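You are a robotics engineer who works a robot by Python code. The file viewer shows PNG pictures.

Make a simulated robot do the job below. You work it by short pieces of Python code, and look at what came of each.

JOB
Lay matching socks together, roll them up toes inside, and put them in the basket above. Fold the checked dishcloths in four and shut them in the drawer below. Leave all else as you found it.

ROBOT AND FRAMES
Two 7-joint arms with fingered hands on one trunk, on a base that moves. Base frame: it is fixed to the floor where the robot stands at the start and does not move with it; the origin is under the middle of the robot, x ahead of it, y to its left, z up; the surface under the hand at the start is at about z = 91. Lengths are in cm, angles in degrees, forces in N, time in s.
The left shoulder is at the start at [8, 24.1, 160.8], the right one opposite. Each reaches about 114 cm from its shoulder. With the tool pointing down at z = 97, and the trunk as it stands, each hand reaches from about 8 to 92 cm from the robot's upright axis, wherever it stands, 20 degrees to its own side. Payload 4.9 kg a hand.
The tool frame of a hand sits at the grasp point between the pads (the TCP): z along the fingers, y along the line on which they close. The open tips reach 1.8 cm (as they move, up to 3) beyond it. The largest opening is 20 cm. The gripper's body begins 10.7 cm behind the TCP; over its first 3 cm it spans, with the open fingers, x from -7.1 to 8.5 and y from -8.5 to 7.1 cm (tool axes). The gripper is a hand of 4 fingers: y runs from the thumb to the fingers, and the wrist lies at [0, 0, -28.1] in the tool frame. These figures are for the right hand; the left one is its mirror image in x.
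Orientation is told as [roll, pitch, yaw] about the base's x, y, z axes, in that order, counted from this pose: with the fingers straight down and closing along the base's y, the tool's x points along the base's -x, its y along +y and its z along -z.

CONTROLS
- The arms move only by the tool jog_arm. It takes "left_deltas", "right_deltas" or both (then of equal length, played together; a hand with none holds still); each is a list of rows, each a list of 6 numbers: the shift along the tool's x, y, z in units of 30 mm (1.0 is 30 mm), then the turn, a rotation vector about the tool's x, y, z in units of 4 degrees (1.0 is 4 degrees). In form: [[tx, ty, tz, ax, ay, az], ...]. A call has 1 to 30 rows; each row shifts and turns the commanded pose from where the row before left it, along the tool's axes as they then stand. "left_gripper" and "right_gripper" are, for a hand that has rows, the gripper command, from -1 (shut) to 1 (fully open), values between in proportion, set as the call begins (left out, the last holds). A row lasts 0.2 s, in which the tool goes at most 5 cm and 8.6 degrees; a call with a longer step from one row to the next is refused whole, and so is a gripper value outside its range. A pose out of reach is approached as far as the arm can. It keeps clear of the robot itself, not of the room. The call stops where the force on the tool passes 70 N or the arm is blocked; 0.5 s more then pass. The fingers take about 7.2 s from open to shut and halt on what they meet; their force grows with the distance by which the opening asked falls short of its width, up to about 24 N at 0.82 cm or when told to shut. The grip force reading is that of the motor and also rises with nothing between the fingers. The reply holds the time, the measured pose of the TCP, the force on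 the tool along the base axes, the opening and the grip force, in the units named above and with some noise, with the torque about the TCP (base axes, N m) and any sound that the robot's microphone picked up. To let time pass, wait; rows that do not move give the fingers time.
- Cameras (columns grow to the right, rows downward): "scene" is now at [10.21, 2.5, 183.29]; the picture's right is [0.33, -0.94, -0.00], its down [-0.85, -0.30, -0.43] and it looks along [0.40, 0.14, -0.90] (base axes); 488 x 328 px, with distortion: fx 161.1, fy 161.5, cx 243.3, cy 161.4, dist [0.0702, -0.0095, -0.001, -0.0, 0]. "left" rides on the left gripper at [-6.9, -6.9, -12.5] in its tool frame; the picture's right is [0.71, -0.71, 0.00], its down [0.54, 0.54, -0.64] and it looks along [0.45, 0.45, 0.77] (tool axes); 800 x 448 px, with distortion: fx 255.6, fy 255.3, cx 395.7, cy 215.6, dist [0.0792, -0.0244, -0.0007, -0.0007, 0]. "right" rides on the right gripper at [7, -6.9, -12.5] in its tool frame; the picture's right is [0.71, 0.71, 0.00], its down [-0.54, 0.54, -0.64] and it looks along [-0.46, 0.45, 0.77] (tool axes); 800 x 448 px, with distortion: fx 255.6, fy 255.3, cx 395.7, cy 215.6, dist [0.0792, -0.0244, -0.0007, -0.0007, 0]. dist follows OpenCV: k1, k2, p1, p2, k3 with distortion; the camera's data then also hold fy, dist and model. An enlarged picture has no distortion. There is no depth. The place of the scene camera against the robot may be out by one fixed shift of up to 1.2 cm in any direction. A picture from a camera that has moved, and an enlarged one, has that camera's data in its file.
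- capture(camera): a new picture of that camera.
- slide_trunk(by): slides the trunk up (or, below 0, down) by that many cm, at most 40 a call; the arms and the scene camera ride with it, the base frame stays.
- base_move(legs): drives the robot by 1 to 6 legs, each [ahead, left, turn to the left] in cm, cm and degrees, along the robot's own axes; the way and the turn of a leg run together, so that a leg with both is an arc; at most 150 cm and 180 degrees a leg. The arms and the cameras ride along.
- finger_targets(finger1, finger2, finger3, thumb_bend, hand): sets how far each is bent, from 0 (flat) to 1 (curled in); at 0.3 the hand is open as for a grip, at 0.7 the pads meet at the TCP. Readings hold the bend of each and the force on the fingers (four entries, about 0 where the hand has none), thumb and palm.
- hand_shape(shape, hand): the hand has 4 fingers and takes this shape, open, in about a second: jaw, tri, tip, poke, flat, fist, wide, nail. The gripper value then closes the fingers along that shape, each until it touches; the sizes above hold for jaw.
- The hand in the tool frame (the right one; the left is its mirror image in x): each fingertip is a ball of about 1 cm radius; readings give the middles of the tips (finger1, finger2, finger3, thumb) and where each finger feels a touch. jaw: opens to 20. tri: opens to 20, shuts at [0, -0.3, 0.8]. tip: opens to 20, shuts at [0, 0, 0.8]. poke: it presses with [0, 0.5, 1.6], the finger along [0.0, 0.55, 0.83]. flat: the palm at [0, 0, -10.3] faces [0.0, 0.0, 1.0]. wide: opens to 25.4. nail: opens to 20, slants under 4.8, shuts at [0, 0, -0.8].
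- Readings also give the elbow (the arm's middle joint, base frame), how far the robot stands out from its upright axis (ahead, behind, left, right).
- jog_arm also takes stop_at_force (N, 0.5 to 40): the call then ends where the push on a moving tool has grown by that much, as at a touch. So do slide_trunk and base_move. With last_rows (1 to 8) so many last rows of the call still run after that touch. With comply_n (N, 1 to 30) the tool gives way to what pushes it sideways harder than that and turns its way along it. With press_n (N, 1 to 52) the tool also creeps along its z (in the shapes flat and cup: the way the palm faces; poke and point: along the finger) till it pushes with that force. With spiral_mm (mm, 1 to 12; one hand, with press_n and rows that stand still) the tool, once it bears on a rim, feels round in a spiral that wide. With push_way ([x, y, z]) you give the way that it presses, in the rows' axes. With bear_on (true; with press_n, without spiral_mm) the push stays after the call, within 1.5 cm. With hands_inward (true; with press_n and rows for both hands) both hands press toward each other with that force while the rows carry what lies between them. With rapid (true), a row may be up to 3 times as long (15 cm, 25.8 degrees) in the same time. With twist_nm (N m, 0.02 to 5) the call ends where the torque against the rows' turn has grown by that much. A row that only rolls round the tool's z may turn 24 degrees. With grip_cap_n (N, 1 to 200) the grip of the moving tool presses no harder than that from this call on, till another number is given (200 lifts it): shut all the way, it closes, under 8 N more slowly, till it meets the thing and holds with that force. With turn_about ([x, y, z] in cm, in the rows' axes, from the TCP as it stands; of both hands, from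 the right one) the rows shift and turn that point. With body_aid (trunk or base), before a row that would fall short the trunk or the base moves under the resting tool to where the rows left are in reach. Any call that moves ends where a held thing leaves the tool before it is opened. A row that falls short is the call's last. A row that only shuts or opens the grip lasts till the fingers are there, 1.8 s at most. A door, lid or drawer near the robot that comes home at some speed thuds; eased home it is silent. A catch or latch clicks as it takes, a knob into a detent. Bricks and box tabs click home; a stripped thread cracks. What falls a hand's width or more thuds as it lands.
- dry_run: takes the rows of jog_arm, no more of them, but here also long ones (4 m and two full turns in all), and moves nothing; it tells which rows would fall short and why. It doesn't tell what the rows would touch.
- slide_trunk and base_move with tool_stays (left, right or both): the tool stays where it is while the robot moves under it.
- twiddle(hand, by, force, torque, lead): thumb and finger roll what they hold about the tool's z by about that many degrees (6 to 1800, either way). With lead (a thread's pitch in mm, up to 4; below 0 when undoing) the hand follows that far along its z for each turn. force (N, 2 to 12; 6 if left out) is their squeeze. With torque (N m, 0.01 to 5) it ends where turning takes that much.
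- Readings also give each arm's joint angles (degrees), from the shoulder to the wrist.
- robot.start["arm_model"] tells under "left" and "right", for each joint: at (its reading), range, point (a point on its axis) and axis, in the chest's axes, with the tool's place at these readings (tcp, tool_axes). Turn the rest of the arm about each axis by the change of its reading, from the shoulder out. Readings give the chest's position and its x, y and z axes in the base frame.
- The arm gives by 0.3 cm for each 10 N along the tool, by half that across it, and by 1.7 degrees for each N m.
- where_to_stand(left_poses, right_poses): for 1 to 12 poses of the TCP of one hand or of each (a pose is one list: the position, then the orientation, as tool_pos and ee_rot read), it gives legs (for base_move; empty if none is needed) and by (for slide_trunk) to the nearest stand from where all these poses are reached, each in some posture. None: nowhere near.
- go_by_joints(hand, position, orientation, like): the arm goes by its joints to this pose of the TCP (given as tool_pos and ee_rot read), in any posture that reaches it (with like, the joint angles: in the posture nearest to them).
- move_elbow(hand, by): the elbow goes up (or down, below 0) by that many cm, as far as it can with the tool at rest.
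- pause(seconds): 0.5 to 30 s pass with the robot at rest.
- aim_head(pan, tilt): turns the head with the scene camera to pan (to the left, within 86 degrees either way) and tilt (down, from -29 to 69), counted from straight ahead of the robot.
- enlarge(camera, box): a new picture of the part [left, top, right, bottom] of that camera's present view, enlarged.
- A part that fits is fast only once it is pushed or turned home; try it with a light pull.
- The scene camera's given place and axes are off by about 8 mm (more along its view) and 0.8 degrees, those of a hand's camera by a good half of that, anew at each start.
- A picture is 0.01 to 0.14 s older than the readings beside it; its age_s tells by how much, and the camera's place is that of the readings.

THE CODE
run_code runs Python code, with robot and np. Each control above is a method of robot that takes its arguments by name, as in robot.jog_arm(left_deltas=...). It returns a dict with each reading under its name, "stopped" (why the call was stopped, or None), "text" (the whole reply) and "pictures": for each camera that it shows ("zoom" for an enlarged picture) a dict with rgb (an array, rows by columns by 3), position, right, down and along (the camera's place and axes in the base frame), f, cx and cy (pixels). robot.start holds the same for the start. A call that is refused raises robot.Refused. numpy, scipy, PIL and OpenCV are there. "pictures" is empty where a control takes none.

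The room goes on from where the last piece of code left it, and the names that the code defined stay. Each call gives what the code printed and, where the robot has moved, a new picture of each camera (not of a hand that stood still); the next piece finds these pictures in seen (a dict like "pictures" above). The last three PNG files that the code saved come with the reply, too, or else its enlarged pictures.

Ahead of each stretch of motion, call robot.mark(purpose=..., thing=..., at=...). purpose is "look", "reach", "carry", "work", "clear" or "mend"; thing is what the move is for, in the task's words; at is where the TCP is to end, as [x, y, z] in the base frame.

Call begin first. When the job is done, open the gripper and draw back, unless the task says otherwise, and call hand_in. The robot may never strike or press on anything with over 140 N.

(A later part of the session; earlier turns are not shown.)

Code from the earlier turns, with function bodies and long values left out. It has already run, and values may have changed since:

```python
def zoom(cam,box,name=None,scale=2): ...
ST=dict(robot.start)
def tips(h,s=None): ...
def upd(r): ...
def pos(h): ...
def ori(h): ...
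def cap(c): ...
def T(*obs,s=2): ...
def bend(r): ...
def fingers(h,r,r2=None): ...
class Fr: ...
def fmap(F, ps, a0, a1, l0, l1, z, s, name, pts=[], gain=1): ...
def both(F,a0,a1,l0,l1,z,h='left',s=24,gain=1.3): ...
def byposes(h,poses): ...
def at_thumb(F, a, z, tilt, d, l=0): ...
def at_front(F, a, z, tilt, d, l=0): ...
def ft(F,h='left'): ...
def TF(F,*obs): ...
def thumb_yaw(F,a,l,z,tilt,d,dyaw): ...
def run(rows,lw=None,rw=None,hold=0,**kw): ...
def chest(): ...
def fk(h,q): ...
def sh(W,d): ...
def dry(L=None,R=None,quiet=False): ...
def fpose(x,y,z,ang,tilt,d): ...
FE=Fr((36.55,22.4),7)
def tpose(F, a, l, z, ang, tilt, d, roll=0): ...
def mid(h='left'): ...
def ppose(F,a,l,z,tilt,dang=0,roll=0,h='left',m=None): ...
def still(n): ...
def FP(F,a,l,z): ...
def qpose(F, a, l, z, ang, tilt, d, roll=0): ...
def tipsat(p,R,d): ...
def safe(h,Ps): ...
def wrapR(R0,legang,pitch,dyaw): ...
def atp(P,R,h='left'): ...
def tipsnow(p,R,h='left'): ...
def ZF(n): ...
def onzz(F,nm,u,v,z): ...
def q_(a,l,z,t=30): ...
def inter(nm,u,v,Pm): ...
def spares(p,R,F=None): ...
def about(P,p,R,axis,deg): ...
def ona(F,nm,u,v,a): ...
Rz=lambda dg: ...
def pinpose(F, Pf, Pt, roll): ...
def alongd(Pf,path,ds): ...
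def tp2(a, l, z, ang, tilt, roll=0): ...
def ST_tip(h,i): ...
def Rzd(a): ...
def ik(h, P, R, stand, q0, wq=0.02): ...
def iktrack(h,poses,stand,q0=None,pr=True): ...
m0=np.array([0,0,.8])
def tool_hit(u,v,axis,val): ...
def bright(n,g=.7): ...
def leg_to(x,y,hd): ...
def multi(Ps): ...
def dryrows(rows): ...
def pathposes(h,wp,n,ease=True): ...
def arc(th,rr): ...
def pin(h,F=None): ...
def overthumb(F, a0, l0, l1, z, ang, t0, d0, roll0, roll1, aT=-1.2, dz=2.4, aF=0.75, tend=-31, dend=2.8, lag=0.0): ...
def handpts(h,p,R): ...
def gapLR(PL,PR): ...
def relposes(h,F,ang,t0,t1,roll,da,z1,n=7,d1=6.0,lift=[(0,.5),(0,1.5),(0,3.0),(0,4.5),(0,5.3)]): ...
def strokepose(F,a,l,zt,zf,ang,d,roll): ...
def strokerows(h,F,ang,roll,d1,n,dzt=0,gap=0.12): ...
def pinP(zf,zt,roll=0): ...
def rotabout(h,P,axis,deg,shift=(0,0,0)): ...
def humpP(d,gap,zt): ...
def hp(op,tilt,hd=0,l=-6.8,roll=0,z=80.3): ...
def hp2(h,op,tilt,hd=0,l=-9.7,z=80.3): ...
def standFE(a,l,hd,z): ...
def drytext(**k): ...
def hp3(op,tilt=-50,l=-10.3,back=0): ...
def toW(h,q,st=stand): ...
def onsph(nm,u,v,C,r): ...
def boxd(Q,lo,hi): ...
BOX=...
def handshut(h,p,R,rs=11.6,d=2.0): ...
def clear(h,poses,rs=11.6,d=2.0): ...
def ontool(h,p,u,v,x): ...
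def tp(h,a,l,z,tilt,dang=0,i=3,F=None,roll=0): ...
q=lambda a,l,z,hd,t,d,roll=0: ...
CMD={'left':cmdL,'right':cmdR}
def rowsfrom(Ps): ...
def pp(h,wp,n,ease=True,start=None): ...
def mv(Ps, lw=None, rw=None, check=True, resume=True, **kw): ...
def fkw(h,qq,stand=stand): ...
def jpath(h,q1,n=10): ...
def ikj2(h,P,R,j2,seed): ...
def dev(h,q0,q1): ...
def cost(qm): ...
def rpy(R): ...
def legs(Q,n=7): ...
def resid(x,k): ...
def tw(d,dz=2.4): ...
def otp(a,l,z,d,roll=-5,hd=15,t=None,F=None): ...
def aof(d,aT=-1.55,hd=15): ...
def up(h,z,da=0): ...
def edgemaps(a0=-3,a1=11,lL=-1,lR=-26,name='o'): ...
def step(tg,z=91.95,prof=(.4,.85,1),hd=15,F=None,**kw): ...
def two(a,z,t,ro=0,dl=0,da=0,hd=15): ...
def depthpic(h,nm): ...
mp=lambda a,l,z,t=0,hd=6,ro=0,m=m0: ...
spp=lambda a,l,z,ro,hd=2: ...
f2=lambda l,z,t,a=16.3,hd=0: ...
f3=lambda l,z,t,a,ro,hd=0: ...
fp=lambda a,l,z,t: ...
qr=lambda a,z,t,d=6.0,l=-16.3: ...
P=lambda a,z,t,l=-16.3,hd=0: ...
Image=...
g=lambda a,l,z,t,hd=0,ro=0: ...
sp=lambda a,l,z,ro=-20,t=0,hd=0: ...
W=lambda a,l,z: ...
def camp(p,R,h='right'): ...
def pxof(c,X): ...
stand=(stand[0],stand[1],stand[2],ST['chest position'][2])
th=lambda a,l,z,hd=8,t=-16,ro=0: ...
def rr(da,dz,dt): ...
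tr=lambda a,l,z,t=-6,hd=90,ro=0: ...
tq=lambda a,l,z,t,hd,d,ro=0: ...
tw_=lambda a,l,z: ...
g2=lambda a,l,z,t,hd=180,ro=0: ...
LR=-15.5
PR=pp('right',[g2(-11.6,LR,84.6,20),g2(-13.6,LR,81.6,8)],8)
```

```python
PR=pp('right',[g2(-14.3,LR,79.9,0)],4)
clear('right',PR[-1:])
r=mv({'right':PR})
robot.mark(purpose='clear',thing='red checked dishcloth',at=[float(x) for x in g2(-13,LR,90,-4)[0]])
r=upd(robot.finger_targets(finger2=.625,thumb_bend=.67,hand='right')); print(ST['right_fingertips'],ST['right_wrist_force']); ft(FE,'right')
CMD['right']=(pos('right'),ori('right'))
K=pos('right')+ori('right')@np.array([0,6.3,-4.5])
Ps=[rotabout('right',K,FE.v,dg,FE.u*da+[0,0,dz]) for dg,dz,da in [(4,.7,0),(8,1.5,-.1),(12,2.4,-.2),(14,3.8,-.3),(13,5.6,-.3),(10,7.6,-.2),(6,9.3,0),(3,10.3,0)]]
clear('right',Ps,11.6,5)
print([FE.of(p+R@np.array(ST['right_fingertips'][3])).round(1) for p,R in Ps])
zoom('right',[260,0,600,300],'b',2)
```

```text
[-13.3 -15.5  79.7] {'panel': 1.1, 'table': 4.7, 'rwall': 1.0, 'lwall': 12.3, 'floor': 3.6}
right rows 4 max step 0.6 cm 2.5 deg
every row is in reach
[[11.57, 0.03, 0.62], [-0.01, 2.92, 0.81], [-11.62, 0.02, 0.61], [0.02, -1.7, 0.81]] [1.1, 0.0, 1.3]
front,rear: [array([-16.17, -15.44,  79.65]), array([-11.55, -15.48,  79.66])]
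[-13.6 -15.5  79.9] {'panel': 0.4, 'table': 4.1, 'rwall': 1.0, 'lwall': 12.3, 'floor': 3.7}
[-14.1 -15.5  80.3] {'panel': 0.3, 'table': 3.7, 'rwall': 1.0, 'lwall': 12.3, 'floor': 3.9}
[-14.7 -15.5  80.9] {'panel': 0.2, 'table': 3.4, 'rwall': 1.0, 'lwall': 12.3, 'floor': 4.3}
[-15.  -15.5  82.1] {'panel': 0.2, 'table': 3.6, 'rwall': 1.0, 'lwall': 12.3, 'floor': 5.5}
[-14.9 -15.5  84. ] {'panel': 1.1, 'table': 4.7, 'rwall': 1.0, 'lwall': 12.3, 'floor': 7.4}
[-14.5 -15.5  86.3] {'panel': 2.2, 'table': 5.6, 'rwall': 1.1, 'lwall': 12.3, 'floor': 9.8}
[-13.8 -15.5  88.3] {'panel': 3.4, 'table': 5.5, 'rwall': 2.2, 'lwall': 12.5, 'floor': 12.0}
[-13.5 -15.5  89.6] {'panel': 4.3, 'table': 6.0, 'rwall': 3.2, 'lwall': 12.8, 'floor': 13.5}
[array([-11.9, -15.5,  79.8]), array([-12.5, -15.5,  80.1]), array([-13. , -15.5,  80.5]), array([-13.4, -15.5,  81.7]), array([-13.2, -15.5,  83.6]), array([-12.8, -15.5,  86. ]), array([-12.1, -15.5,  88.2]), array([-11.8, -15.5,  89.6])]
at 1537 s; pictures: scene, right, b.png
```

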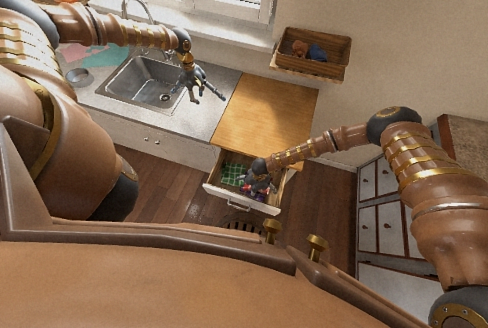

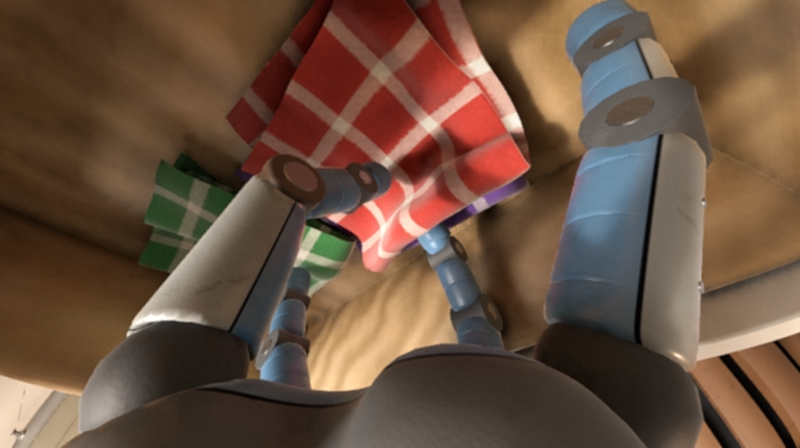

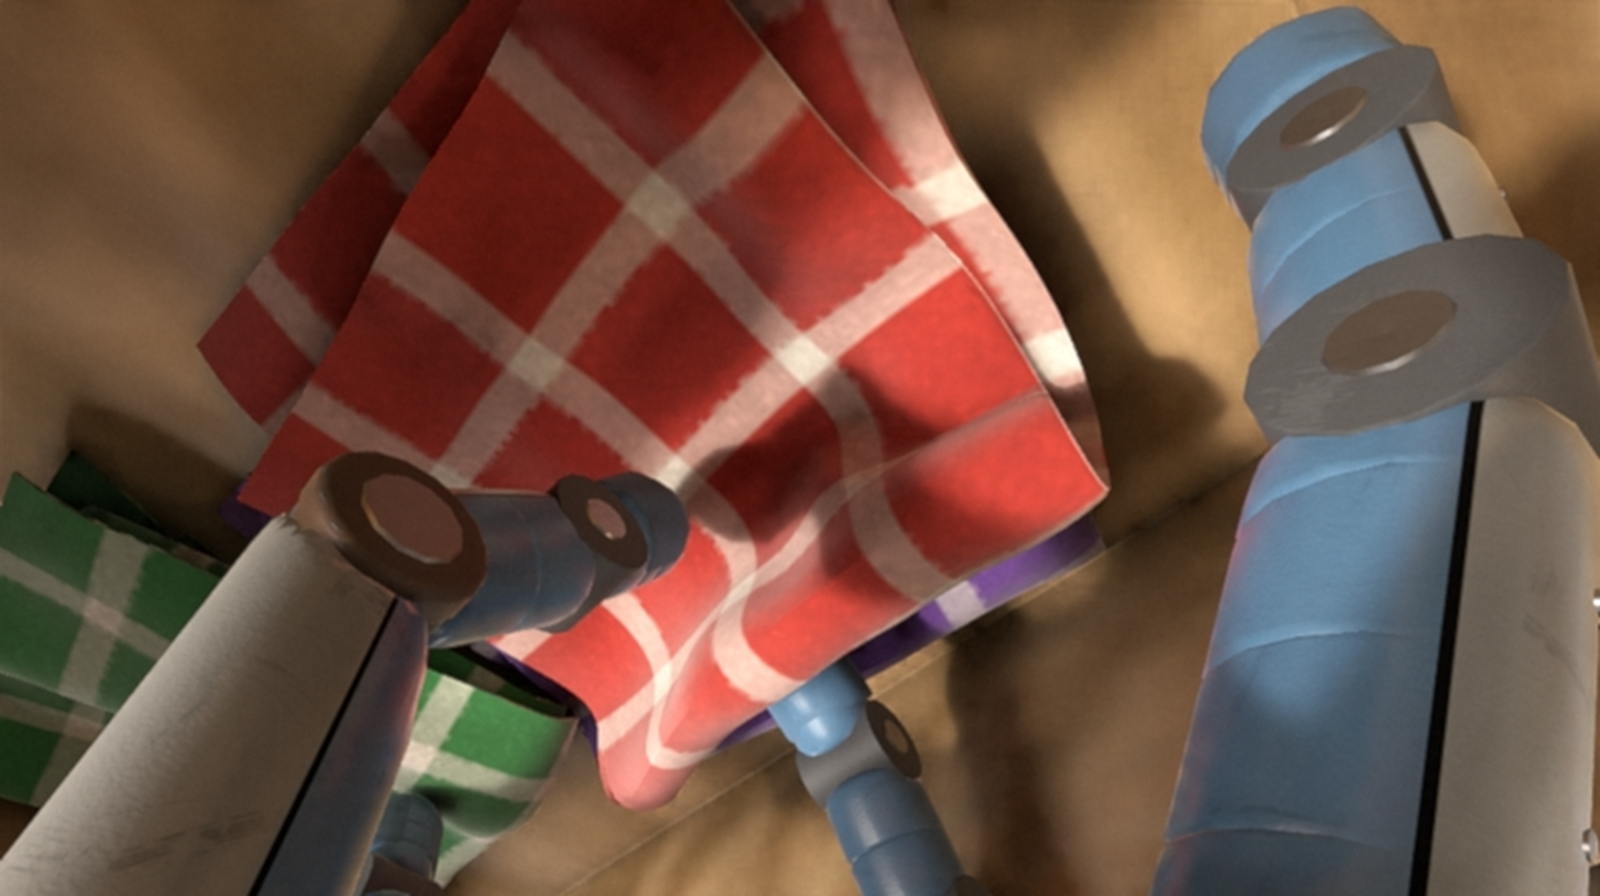

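```python
print([FE.of(p+R@np.array(ST['right_fingertips'][1])).round(1) for p,R in Ps])
r=mv({'right':Ps})
print(ST['right_joint angles'],ST['right_wrist_force']); ft(FE,'right')
zoom('right',[260,0,600,300],'b',2); fmap(FE,cap('right'),-24,4,-30,0,77.5,26,'o',tips('right'),1.4)
```

```text
[array([-16.5, -15.4,  80.1]), array([-17. , -15.4,  80.7]), array([-17.5, -15.4,  81.5]), array([-17.9, -15.4,  82.8]), array([-17.8, -15.4,  84.6]), array([-17.3, -15.4,  86.7]), array([-16.7, -15.4,  88.6]), array([-16.5, -15.4,  89.8])]
right rows 8 max step 2.3 cm 4.0 deg
every row is in reach
[12.4, 78.0, -128.2, 116.5, 61.9, -61.8, -65.9] [0.0, -0.1, -1.3]
front,rear: [array([-16.47, -15.49,  89.81]), array([-11.7 , -15.52,  89.49])]
at 1539 s; pictures: scene, right, b.png, o.png
```

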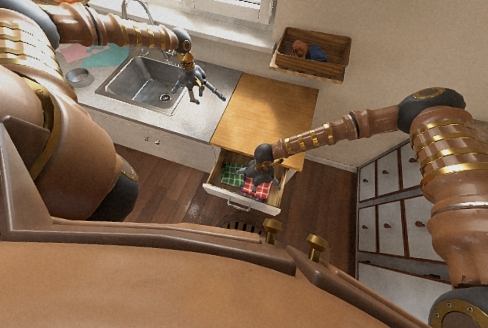

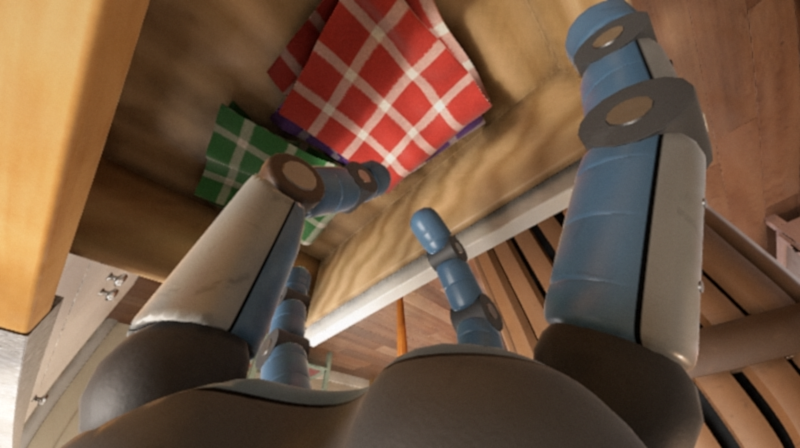

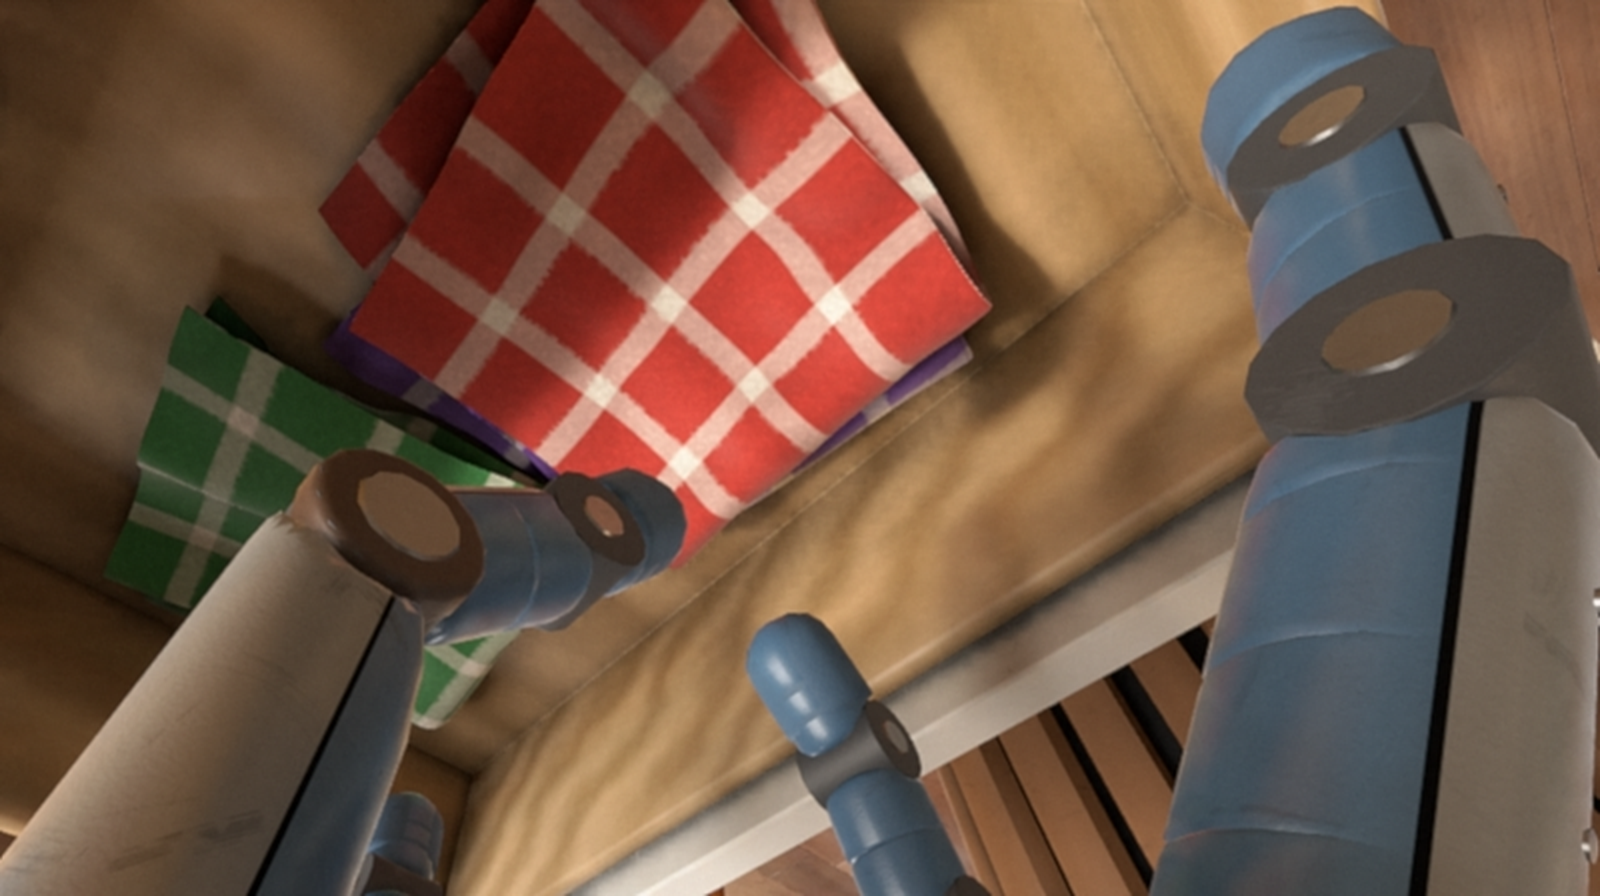

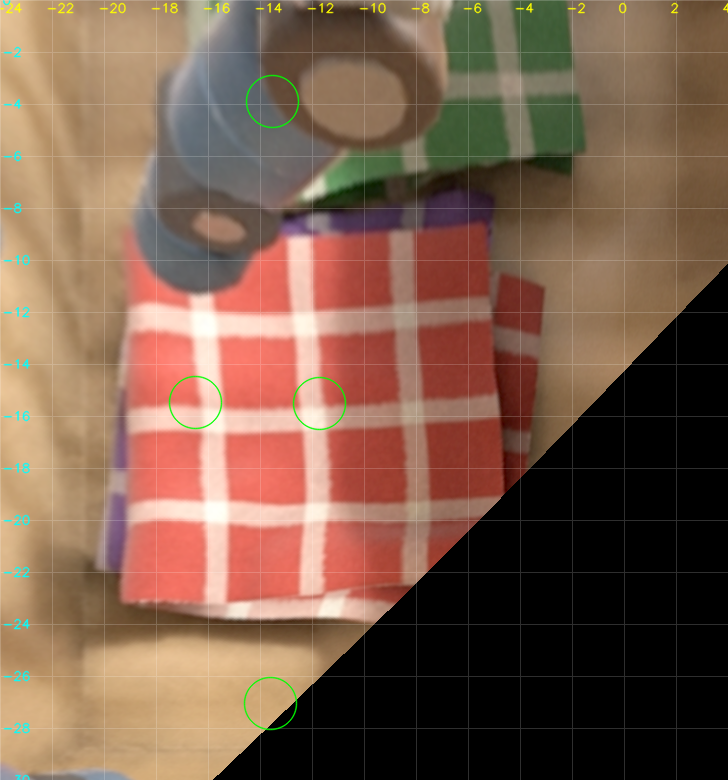

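```python
c=cap('left'); Image.fromarray(c['rgb']).save('a.png')
zoom('scene',[0,0,244,164],'b',2); zoom('scene',[244,0,488,164],'c',2)
```

```text
at 1539 s; pictures: a.png, b.png, c.png
```

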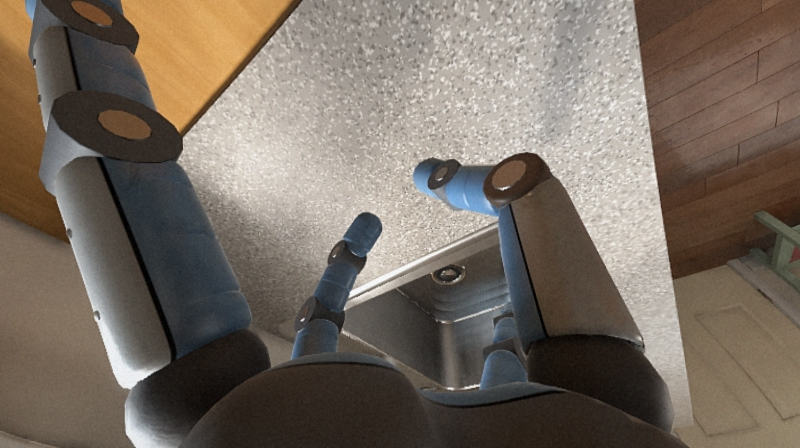

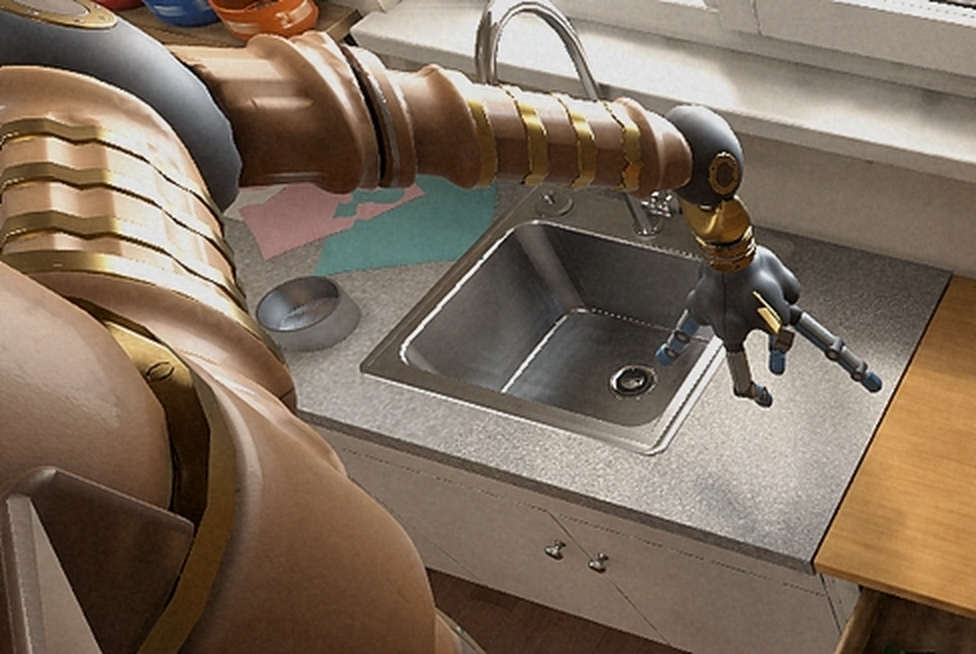

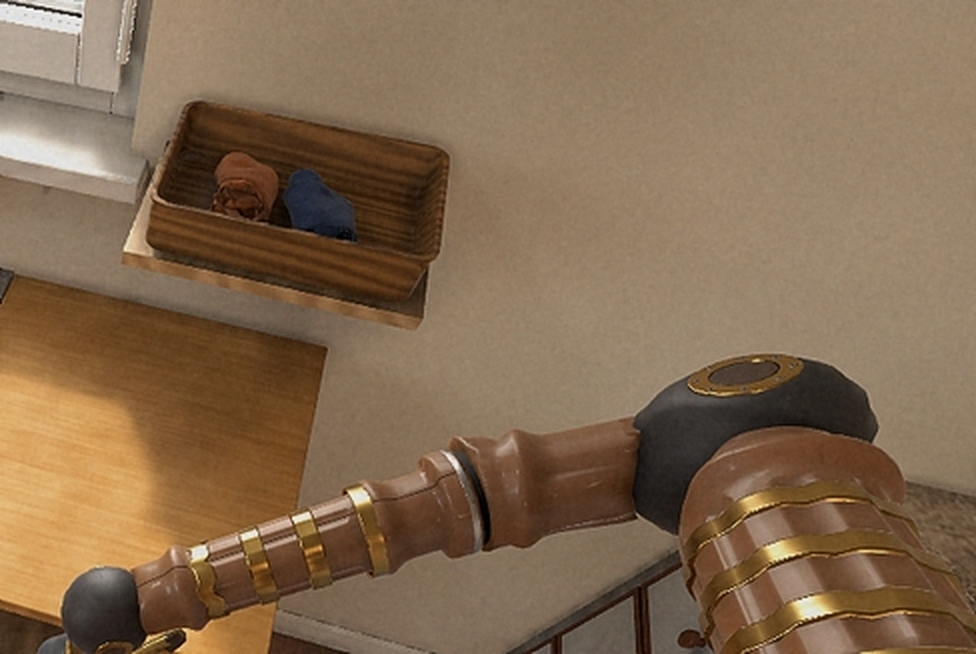

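```python
print(BOX)
p,R=hp3(26.3,tilt=-50,l=-10.3); print(FE.of(p+R@m0))
def hq(op,t=48,l=-10.0,back=0,z=80.75):
    p,R=ppose(FE,-1.85-op,l,z,t,180,0,'right',m0); return (p-R[:,2]*back,R)
wp=[g2(-19,-13.5,94,14),g2(-27,-11,91.5,34),hq(26.3,46,back=5.0),hq(26.3,48,back=2.6)]
PR=pp('right',wp,18)
allp=PR+[hq(26.3)]+[hq(o) for o in np.linspace(26.3,0,11)[1:]]
iktrack('right',allp[::2],stand)
print(dryrows(rowsfrom({'right':allp})))
zoom('scene',[205,165,290,225],'a',2)
```

```text
{'panel': ((-24.8, -32, 72), (-21.7, 12, 88.2)), 'table': ((0, -37, 87.5), (60, 17, 91.2)), 'rwall': ((-23, -31, 74), (5, -29.3, 86)), 'lwall': ((-23, 9.6, 74), (5, 11.2, 86)), 'floor': ((-23, -31, 70), (30, 12, 75))}
[-27.54 -10.3   80.24]
[  18.   69. -122.  116.   58.  -72.  -71.] 0.0 [ 40. -31. 133.]
[  18.   66. -121.  121.   51.  -80.  -67.] 0.0 [ 39. -31. 131.]
[  12.   66. -122.  127.   42.  -88.  -55.] 0.01 [ 39. -27. 131.]
[   0.   67. -127.  128.   36.  -94.  -40.] 0.01 [ 39. -19. 132.]
[ -17.   70. -132.  126.   36.  -99.  -22.] 0.01 [ 36.  -7. 133.]
[ -32.   71. -136.  121.   41. -101.   -8.] 0.02 [ 30.   2. 134.]
[ -44.   69. -138.  114.   45. -101.   -1.] 0.01 [ 23.   7. 132.]
[ -51.   66. -140.  106.   47. -102.    2.] 0.01 [ 18.   8. 130.]
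[ -50.   64. -141.  103.   45. -102.    1.] 0.01 [ 18.   8. 129.]
[ -46.   61. -141.  100.   40. -102.   -4.] 0.01 [ 20.   5. 127.]
[ -35.   60. -141.  101.   31. -102.  -11.] 0.02 [ 25.   1. 126.]
[ -23.   58. -139.  101.   21. -102.  -22.] 0.02 [ 29.  -6. 125.]
[ -10.   54. -136.  100.   10. -100.  -37.] 0.01 [ 31. -14. 122.]
[   3.   48. -131.   98.   -1.  -96.  -52.] 0.01 [ 30. -21. 119.]
[  13.   43. -125.   95.   -9.  -90.  -65.] 0.01 [ 28. -26. 117.]
right rows 29 max step 2.6 cm 4.6 deg
right hand would fall short: row 15 (row 15: the arm would meet the robot's body; short by 0.9 cm and 1.0 degrees; another posture of the arm reaches the last pose; with body_aid the robot looks for a place from which the rows are in reach)
False
at 1539 s; pictures: scene, a.png
```

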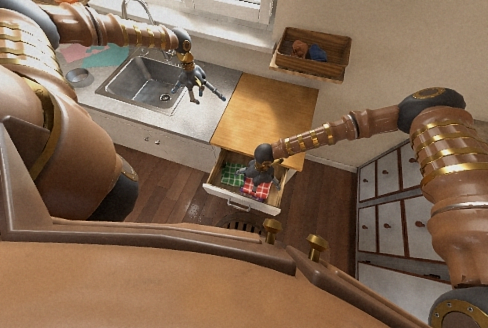

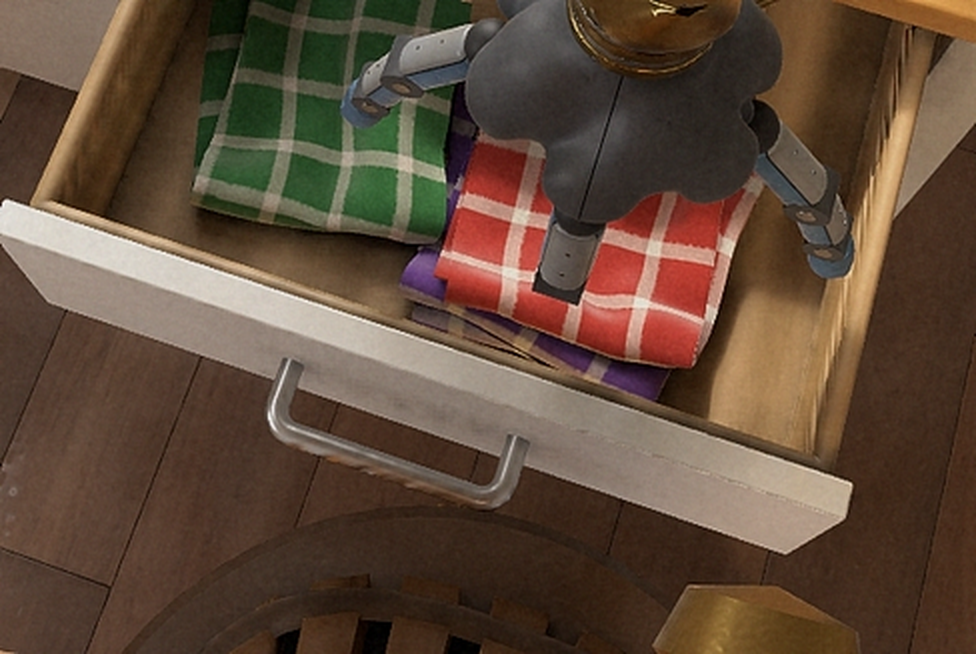

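```python
robot.mark(purpose='reach',thing='drawer handle',at=[float(x) for x in hq(26.3)[0]])
g3=lambda a,l,z,t: ppose(FE,a,l,z,t,180,0,'right',m0)
PR=pp('right',[g3(-14.8,-13.5,94,10),g3(-16.5,-11,95.5,28)],8)
clear('right',PR[::2],14.6,4.3)
r=mv({'right':PR},rw=2.6)
if r and not r['bad']:
    r=upd(robot.base_move(legs=[[-10,0,0]])); print(r['stopped'],ST['robot x, y, heading'])
    for h in CMD: CMD[h]=(pos(h),ori(h))
    stand=(*ST['robot x, y, heading'],ST['chest position'][2])
print(ST['right_joint angles']); ft(FE,'right'); ft(FE,'left')
zoom('scene',[200,130,300,210],'a',2); Image.fromarray(cap('right')['rgb']).save('b.png')
```

```text
[-13.7 -15.2  90.3] {'panel': 4.6, 'table': 6.9, 'rwall': 3.3, 'lwall': 10.0, 'floor': 14.2}
[-14.6 -13.8  93.6] {'panel': 6.1, 'table': 10.6, 'rwall': 6.6, 'lwall': 10.6, 'floor': 17.2}
[-15.5 -12.4  94.9] {'panel': 6.3, 'table': 12.8, 'rwall': 8.2, 'lwall': 10.5, 'floor': 18.2}
[-16.4 -11.2  95.5] {'panel': 6.1, 'table': 14.3, 'rwall': 9.1, 'lwall': 10.3, 'floor': 18.5}
right rows 8 max step 1.9 cm 4.8 deg
every row is in reach
None [-22.12, -4.07, 6.4]
[-6.3, 75.2, -129.0, 127.4, 36.6, -94.3, -33.2]
front,rear: [array([-29.13, -10.95,  94.49]), array([-25.17, -10.88,  96.56])]
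front,rear: [array([ 11.36,  30.26, 101.76]), array([  5.78,  29.43, 101.73])]
at 1543 s; pictures: scene, right, left, a.png, b.png
```

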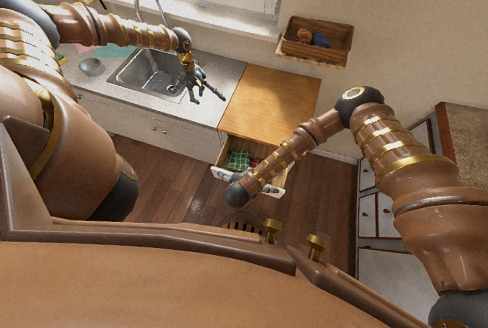

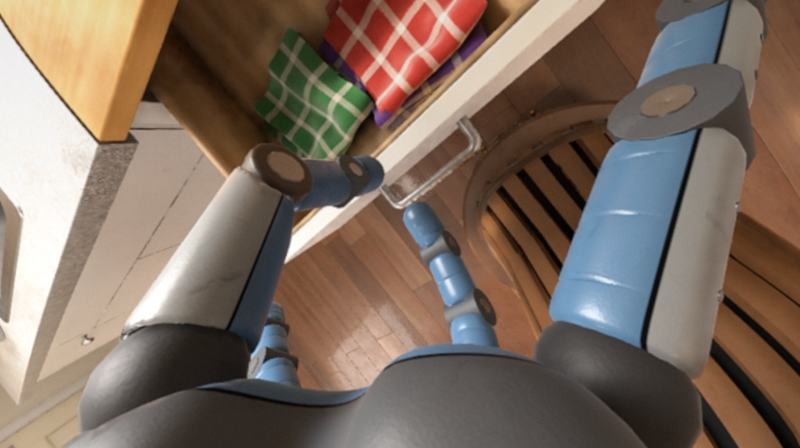

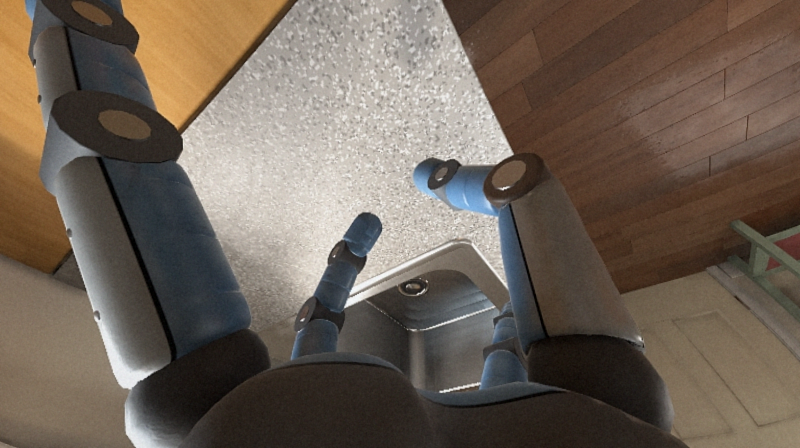

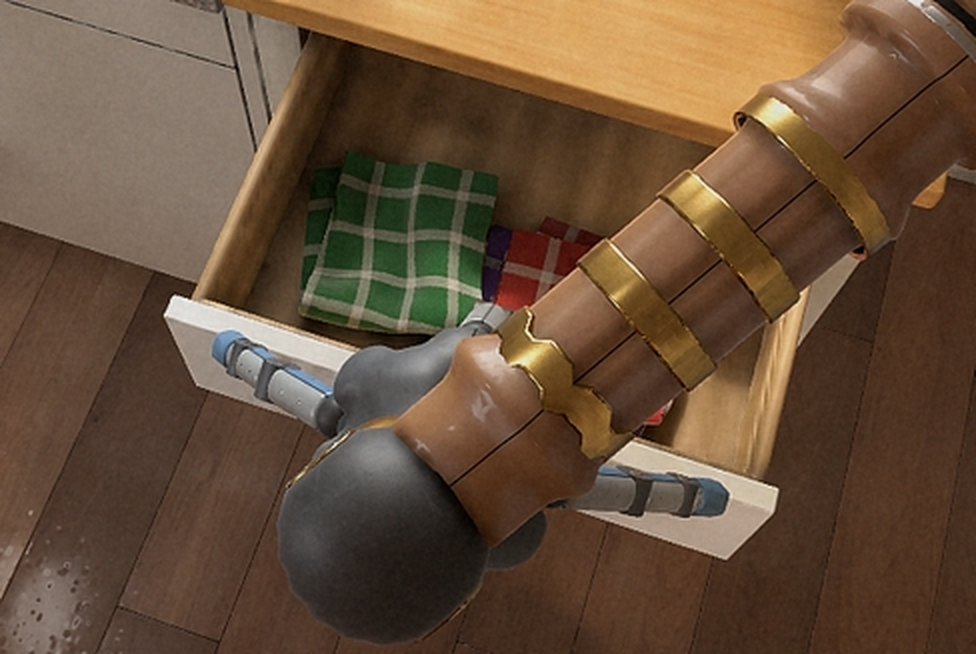

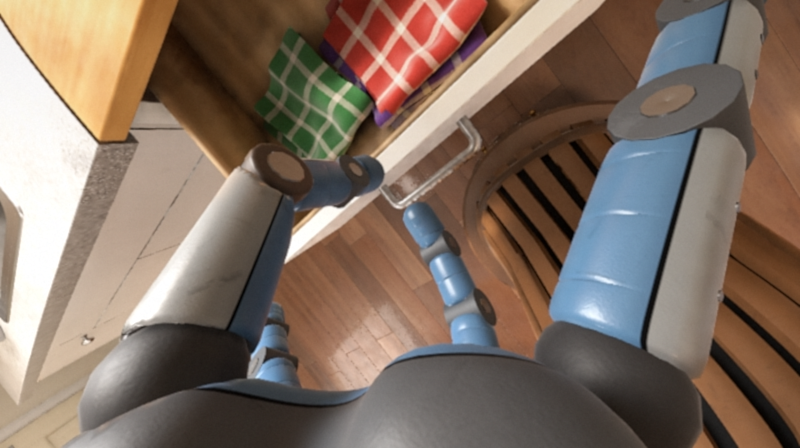

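```python
fmap(FE,cap('right'),-36,-18,-22,2,80.75,32,'o',[],1.3)
wp=[g3(-30,-10.5,90,40),hq(26.3,48,back=4.2),hq(26.3,48,back=2.4)]
PR=pp('right',wp,11)
allp=PR+[hq(26.3)]+[hq(o) for o in np.linspace(26.3,0,11)[1:]]
iktrack('right',allp[::3],stand); clear('right',PR[::2]+[hq(26.3)],14.6,4.5)
print(dryrows(rowsfrom({'right':allp})))
```

```text
[  -8.   75. -129.  127.   37.  -95.  -32.] 0.01 [ 29. -13. 137.]
[ -18.   71. -135.  121.   33. -100.  -22.] 0.02 [ 25.  -7. 134.]
[ -27.   66. -139.  112.   30. -104.  -16.] 0.02 [ 21.  -3. 130.]
[ -28.   60. -140.  104.   26. -104.  -17.] 0.02 [ 18.  -4. 126.]
[ -17.   56. -138.  101.   15. -102.  -29.] 0.01 [ 21. -11. 123.]
[  -1.   51. -133.   98.    3.  -96.  -47.] 0.01 [ 22. -20. 121.]
[  11.   46. -126.   94.   -6.  -88.  -62.] 0.01 [ 20. -26. 118.]
[  16.   43. -117.   88.   -9.  -79.  -74.] 0.0 [ 18. -28. 117.]
[-27.3 -10.8  95.2] {'panel': 6.4, 'table': 24.7, 'rwall': 9.8, 'lwall': 10.7, 'floor': 19.1}
[-28.8 -10.7  92.8] {'panel': 5.1, 'table': 25.9, 'rwall': 8.8, 'lwall': 9.6, 'floor': 17.2}
[-30.1 -10.5  89.8] {'panel': 3.6, 'table': 27.2, 'rwall': 8.0, 'lwall': 8.7, 'floor': 14.9}
[-30.9 -10.3  86.4] {'panel': 3.5, 'table': 28.2, 'rwall': 8.0, 'lwall': 8.4, 'floor': 12.7}
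[-31.2 -10.   83.4] {'panel': 3.9, 'table': 28.8, 'rwall': 8.4, 'lwall': 8.5, 'floor': 10.7}
[-29.9 -10.   82.4] {'panel': 2.6, 'table': 27.5, 'rwall': 7.3, 'lwall': 7.5, 'floor': 9.1}
[-28.2 -10.   80.8] {'panel': 0.8, 'table': 25.8, 'rwall': 5.9, 'lwall': 6.1, 'floor': 6.7}
right rows 22 max step 2.6 cm 3.1 deg
every row is in reach
True
at 1543 s; pictures: scene, o.png
```

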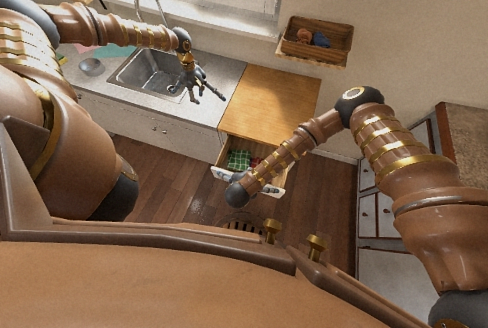

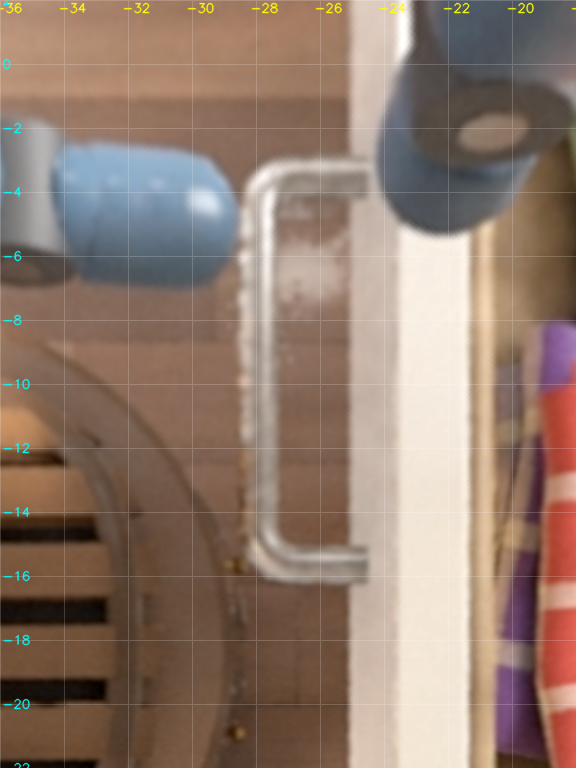

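```python
OP=26.05
wp=[g3(-29.8,-10.3,90,40),hq(OP,48,-9.7,back=4.2),hq(OP,48,-9.7,back=2.0),hq(OP,48,-9.7,back=-0.3)]
PR=pp('right',wp,14)
r=mv({'right':PR})
print(ST['right_joint angles'],ST['right_wrist_force'],ST['right_finger forces']); ft(FE,'right')
zoom('right',[290,100,530,300],'a',1)
```

```text
right rows 14 max step 1.7 cm 2.9 deg
every row is in reach
[-23.2, 58.7, -140.0, 101.2, 21.4, -101.7, -21.9] [-0.4, -1.7, 0.6] [0.0, 0.1, 0.1, 0.0, 0.1, 0.0]
front,rear: [array([-29.16,  -9.81,  78.84]), array([-26.12,  -9.76,  82.12])]
at 1546 s; pictures: scene, right, a.png
```

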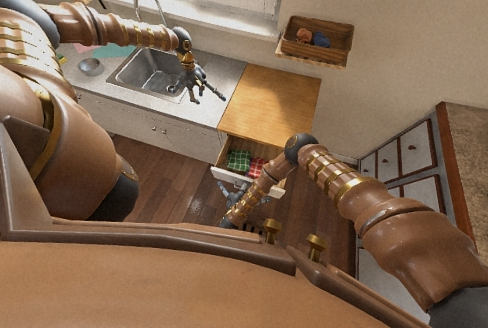

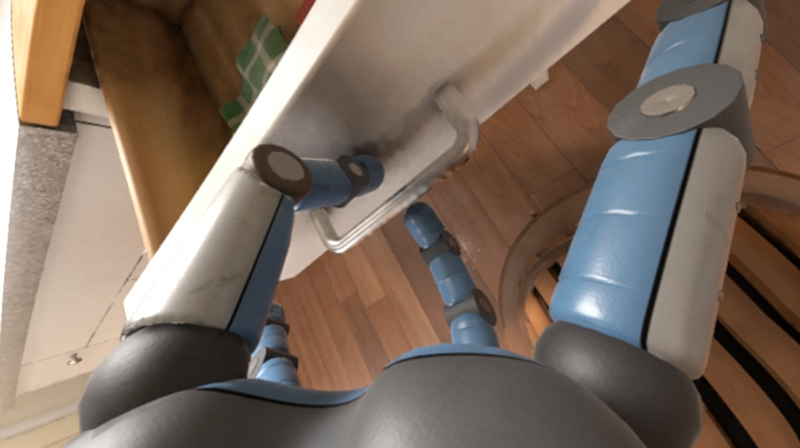

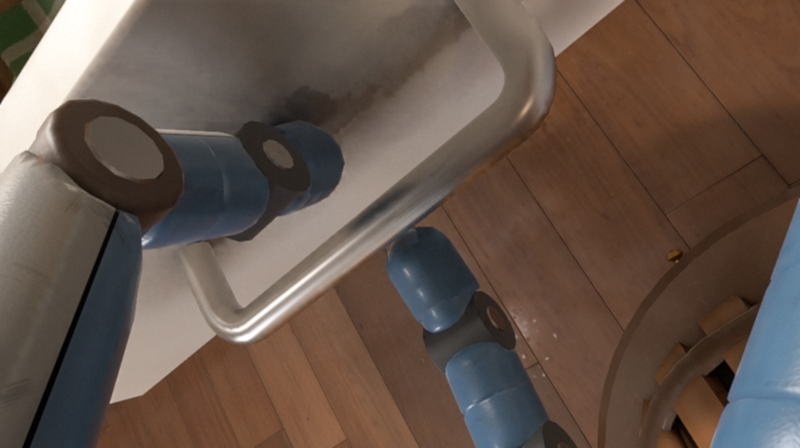

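```python
r=mv({'right':[CMD['right']]},rw=0,grip_cap_n=24,check=False)
print(ST['right_grip_force'],ST['right_fingertips'],ST['right_wrist_force'],ST['right_finger forces'])
if ST['right_grip_force']>8:
    robot.mark(purpose='work',thing='drawer',at=[float(x) for x in hq(0,48,-9.7,-0.3)[0]])
    PR=pp('right',[hq(3.0,48,-9.7,back=-0.3)],18)
    r=mv({'right':PR})
    print(ST['right_joint angles'],ST['right_wrist_force'],ST['right_grip_force'],ST['right_fingertips'],ST['right_finger forces']); ft(FE,'right')
zoom('scene',[205,125,295,195],'a',2)
```

```text
right rows 1 max step 0.0 cm 0.0 deg
24.0 [[14.16, -0.04, -1.0], [0.0, 0.97, 0.7], [-14.23, 0.02, -1.02], [-0.04, -0.84, 0.7]] [6.0, -1.0, 0.4] [0.0, 13.0, 0.0, 0.0, 10.3, 0.0]
right rows 18 max step 1.6 cm 0.0 deg
every row is in reach
STOPPED: stopped in row 4 (right hand): the held thing left the tool; the commanded pose is now the measured one
[-0.9, 60.6, -132.9, 90.2, 9.5, -82.0, -47.5] [-3.3, -2.7, 1.1] 23.7 [[11.76, 0.06, 0.59], [-0.11, 0.95, 0.81], [-11.59, 0.15, 0.62], [0.08, -0.15, 0.27]] [1.2, 0.0, 0.7, 0.0, 0.0, 0.0]
front,rear: [array([-5.35, -9.61, 79.74]), array([-5.01, -9.8 , 80.92])]
at 1552 s; pictures: scene, right, a.png
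```

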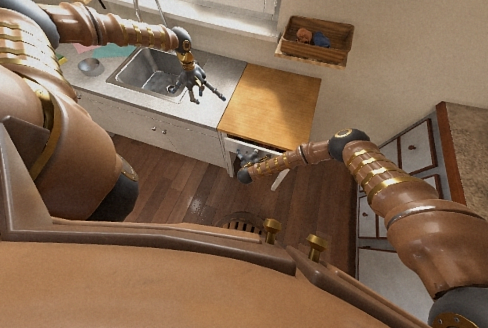

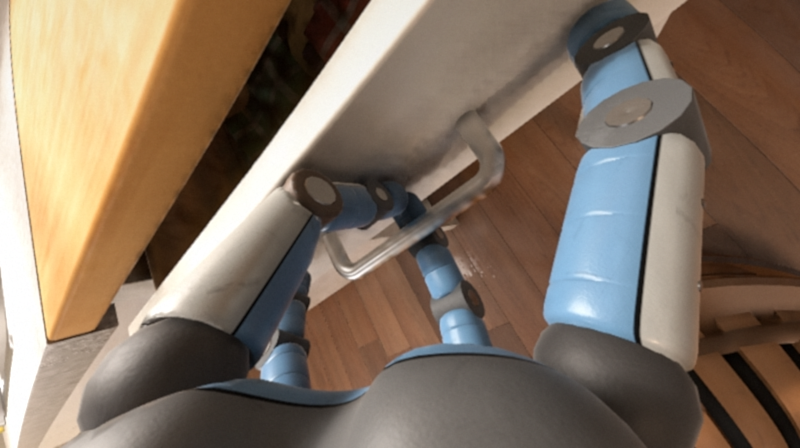

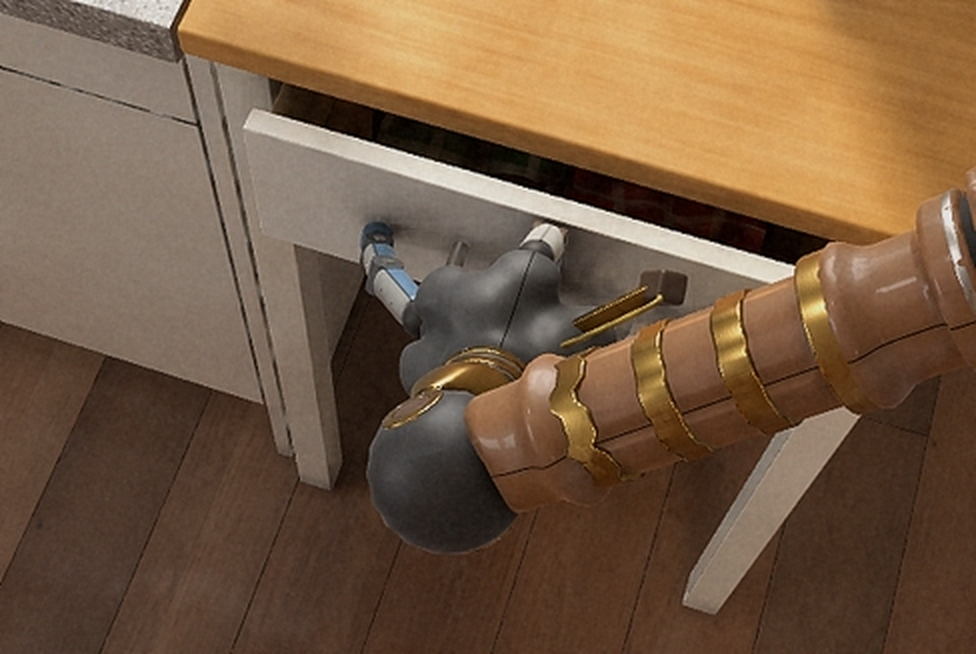

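```python
mP=mid('right'); c0=FE.of(CMD['right'][0]+CMD['right'][1]@mP); print(c0,mP)
gp=lambda a,z,t: ppose(FE,a,float(c0[1]),z,t,180,0,'right',mP)
PR=pp('right',[gp(c0[0]+1.2,c0[2]+.1,60),gp(-1.2,c0[2]+.2,69)],9)
clear('right',PR[::2]+[gp(0.4,c0[2]+.2,69)],11.6,1.5); iktrack('right',PR[::2]+[gp(0.4,c0[2]+.2,69)],stand)
r=mv({'right':PR})
print(ST['right_joint angles'],ST['right_wrist_force'],ST['right_grip_force'],ST['right_fingertips'],ST['right_finger forces']); ft(FE,'right')
zoom('scene',[205,125,295,195],'a',2)
```

```text
[-5.09 -9.68 80.43] [-0.01  0.4   0.54]
[-4.6 -9.7 80.6] {'panel': -1.4, 'table': 3.3, 'rwall': 6.8, 'lwall': 6.5, 'floor': 3.1}
[-4.2 -9.7 80.6] {'panel': -2.5, 'table': 3.4, 'rwall': 6.8, 'lwall': 6.5, 'floor': 2.7}
[-3.5 -9.7 80.7] {'panel': -3.2, 'table': 3.2, 'rwall': 6.8, 'lwall': 6.5, 'floor': 2.0}
[-2.  -9.7 80.8] {'panel': -3.4, 'table': 2.3, 'rwall': 6.8, 'lwall': 6.5, 'floor': 1.3}
[-0.8 -9.7 80.9] {'panel': -3.3, 'table': 1.6, 'rwall': 6.8, 'lwall': 6.5, 'floor': 1.0}
[ 0.8 -9.7 80.9] {'panel': -3.2, 'table': 0.2, 'rwall': 6.8, 'lwall': 6.5, 'floor': 1.0}
[   8.   50. -124.   89.   -3.  -83.  -61.] 0.01 [ 22. -25. 120.]
[  14.   40. -120.   87.  -17.  -83.  -69.] 0.0 [ 17. -27. 116.]
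[  19.   33. -117.   83.  -30.  -80.  -73.] 0.0 [ 12. -28. 112.]
[  21.   27. -113.   79.  -42.  -76.  -74.] 0.0 [  8. -28. 110.]
[  22.   23. -108.   75.  -50.  -73.  -74.] 0.0 [  6. -28. 109.]
[  22.   20. -103.   74.  -53.  -69.  -76.] 0.0 [  4. -27. 109.]
right rows 9 max step 0.9 cm 2.9 deg
every row is in reach
STOPPED: stopped in row 6 (right hand): the held thing left the tool; the commanded pose is now the measured one
[-4.6, 52.1, -133.3, 76.5, -9.8, -91.2, -43.3] [0.2, -1.6, -0.7] 24.2 [[12.34, -0.01, 0.16], [0.02, 0.67, 0.42], [-12.29, 0.09, 0.16], [0.08, -0.62, 0.2]] [0.0, 0.0, 0.0, 0.0, 0.1, 0.1]
front,rear: [array([-1.39, -9.71, 80.47]), array([-1.13, -9.78, 81.76])]
at 1555 s; pictures: scene, right, a.png
```

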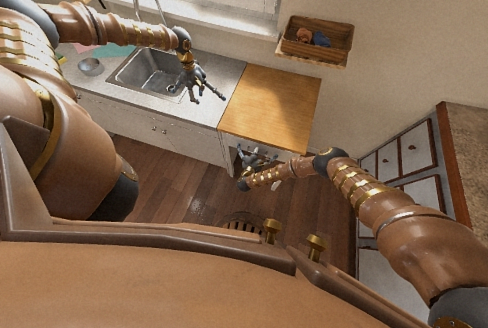

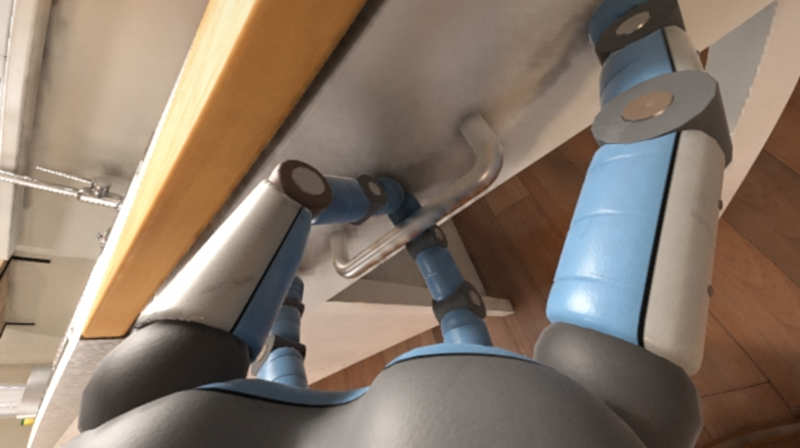

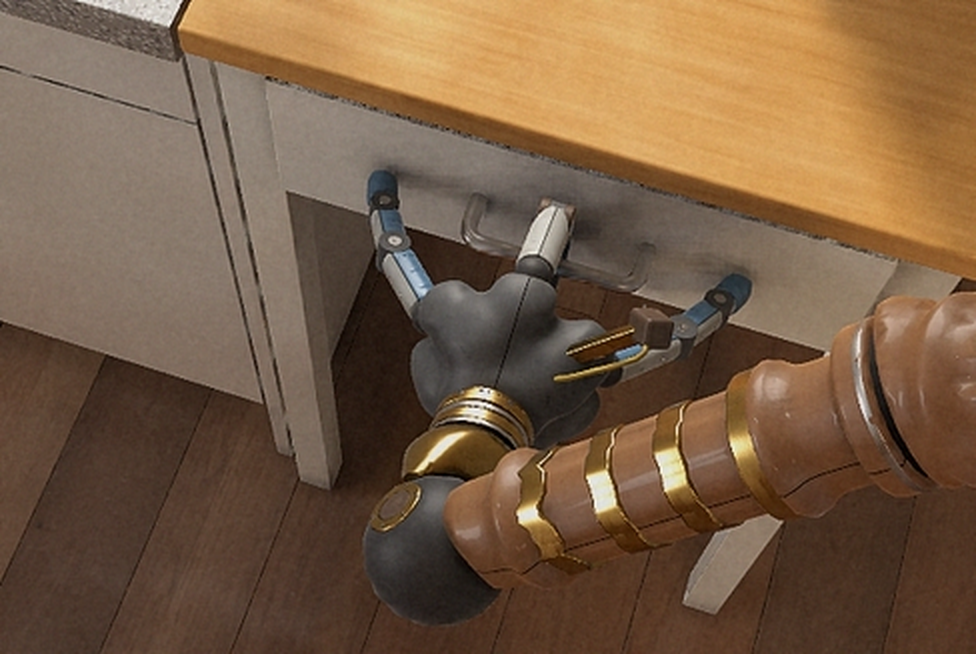

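```python
z0=80.75
PR=[gp(a,z0,70) for a in (-0.8,-0.4,-0.05,0.25,0.5,0.75,1.0)]
r=mv({'right':PR},stop_at_force=11)
print(ST['right_wrist_force'],ST['right_moment'],ST['right_fingertips'],ST['right_finger forces'],[k for k in r if 'sound' in k or 'hear' in k]); ft(FE,'right'); print(r['text'][:300])
zoom('scene',[205,125,295,195],'a',2)
```

```text
right rows 7 max step 0.4 cm 1.0 deg
every row is in reach
STOPPED: stopped in row 2 (right hand): the held thing left the tool; the commanded pose is now the measured one
STOPPED: stopped in row 5 (right hand): the force on the tool changed by as much as was asked; the commanded pose now lies on the row's line, as far along as the tool got
[-2.9, -2.8, -0.5] [0.49, 0.07, 0.31] [[11.0, 0.15, 0.86], [-0.08, 0.79, 0.63], [-10.85, 0.04, 0.83], [-0.01, -0.67, 0.36]] [2.5, 0.1, 1.7, 0.1, 0.1, 0.0] ['heard']
front,rear: [array([-0.04, -9.59, 80.29]), array([ 0.21, -9.66, 81.76])]
clock: 1557.8
left_tool_pos: [41.67, 53.04, 102.51]
left_ee_rot: [-0.3, -0.1, -74.7]
left_wrist_force: [0.2, -1.6, 0.5]
left_moment: [0.44, 0.14, -0.08]
left_width: 3.57
left_grip_force: 0.0
left_shape: tip
left_bend: [0.0, 0.62, 0.0, 0.63]
left_finger forces: [0.0, 0.1, 0.0, 0.1, 0.0, 0.1]
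left_fin
at 1558 s; pictures: scene, right, a.png
```

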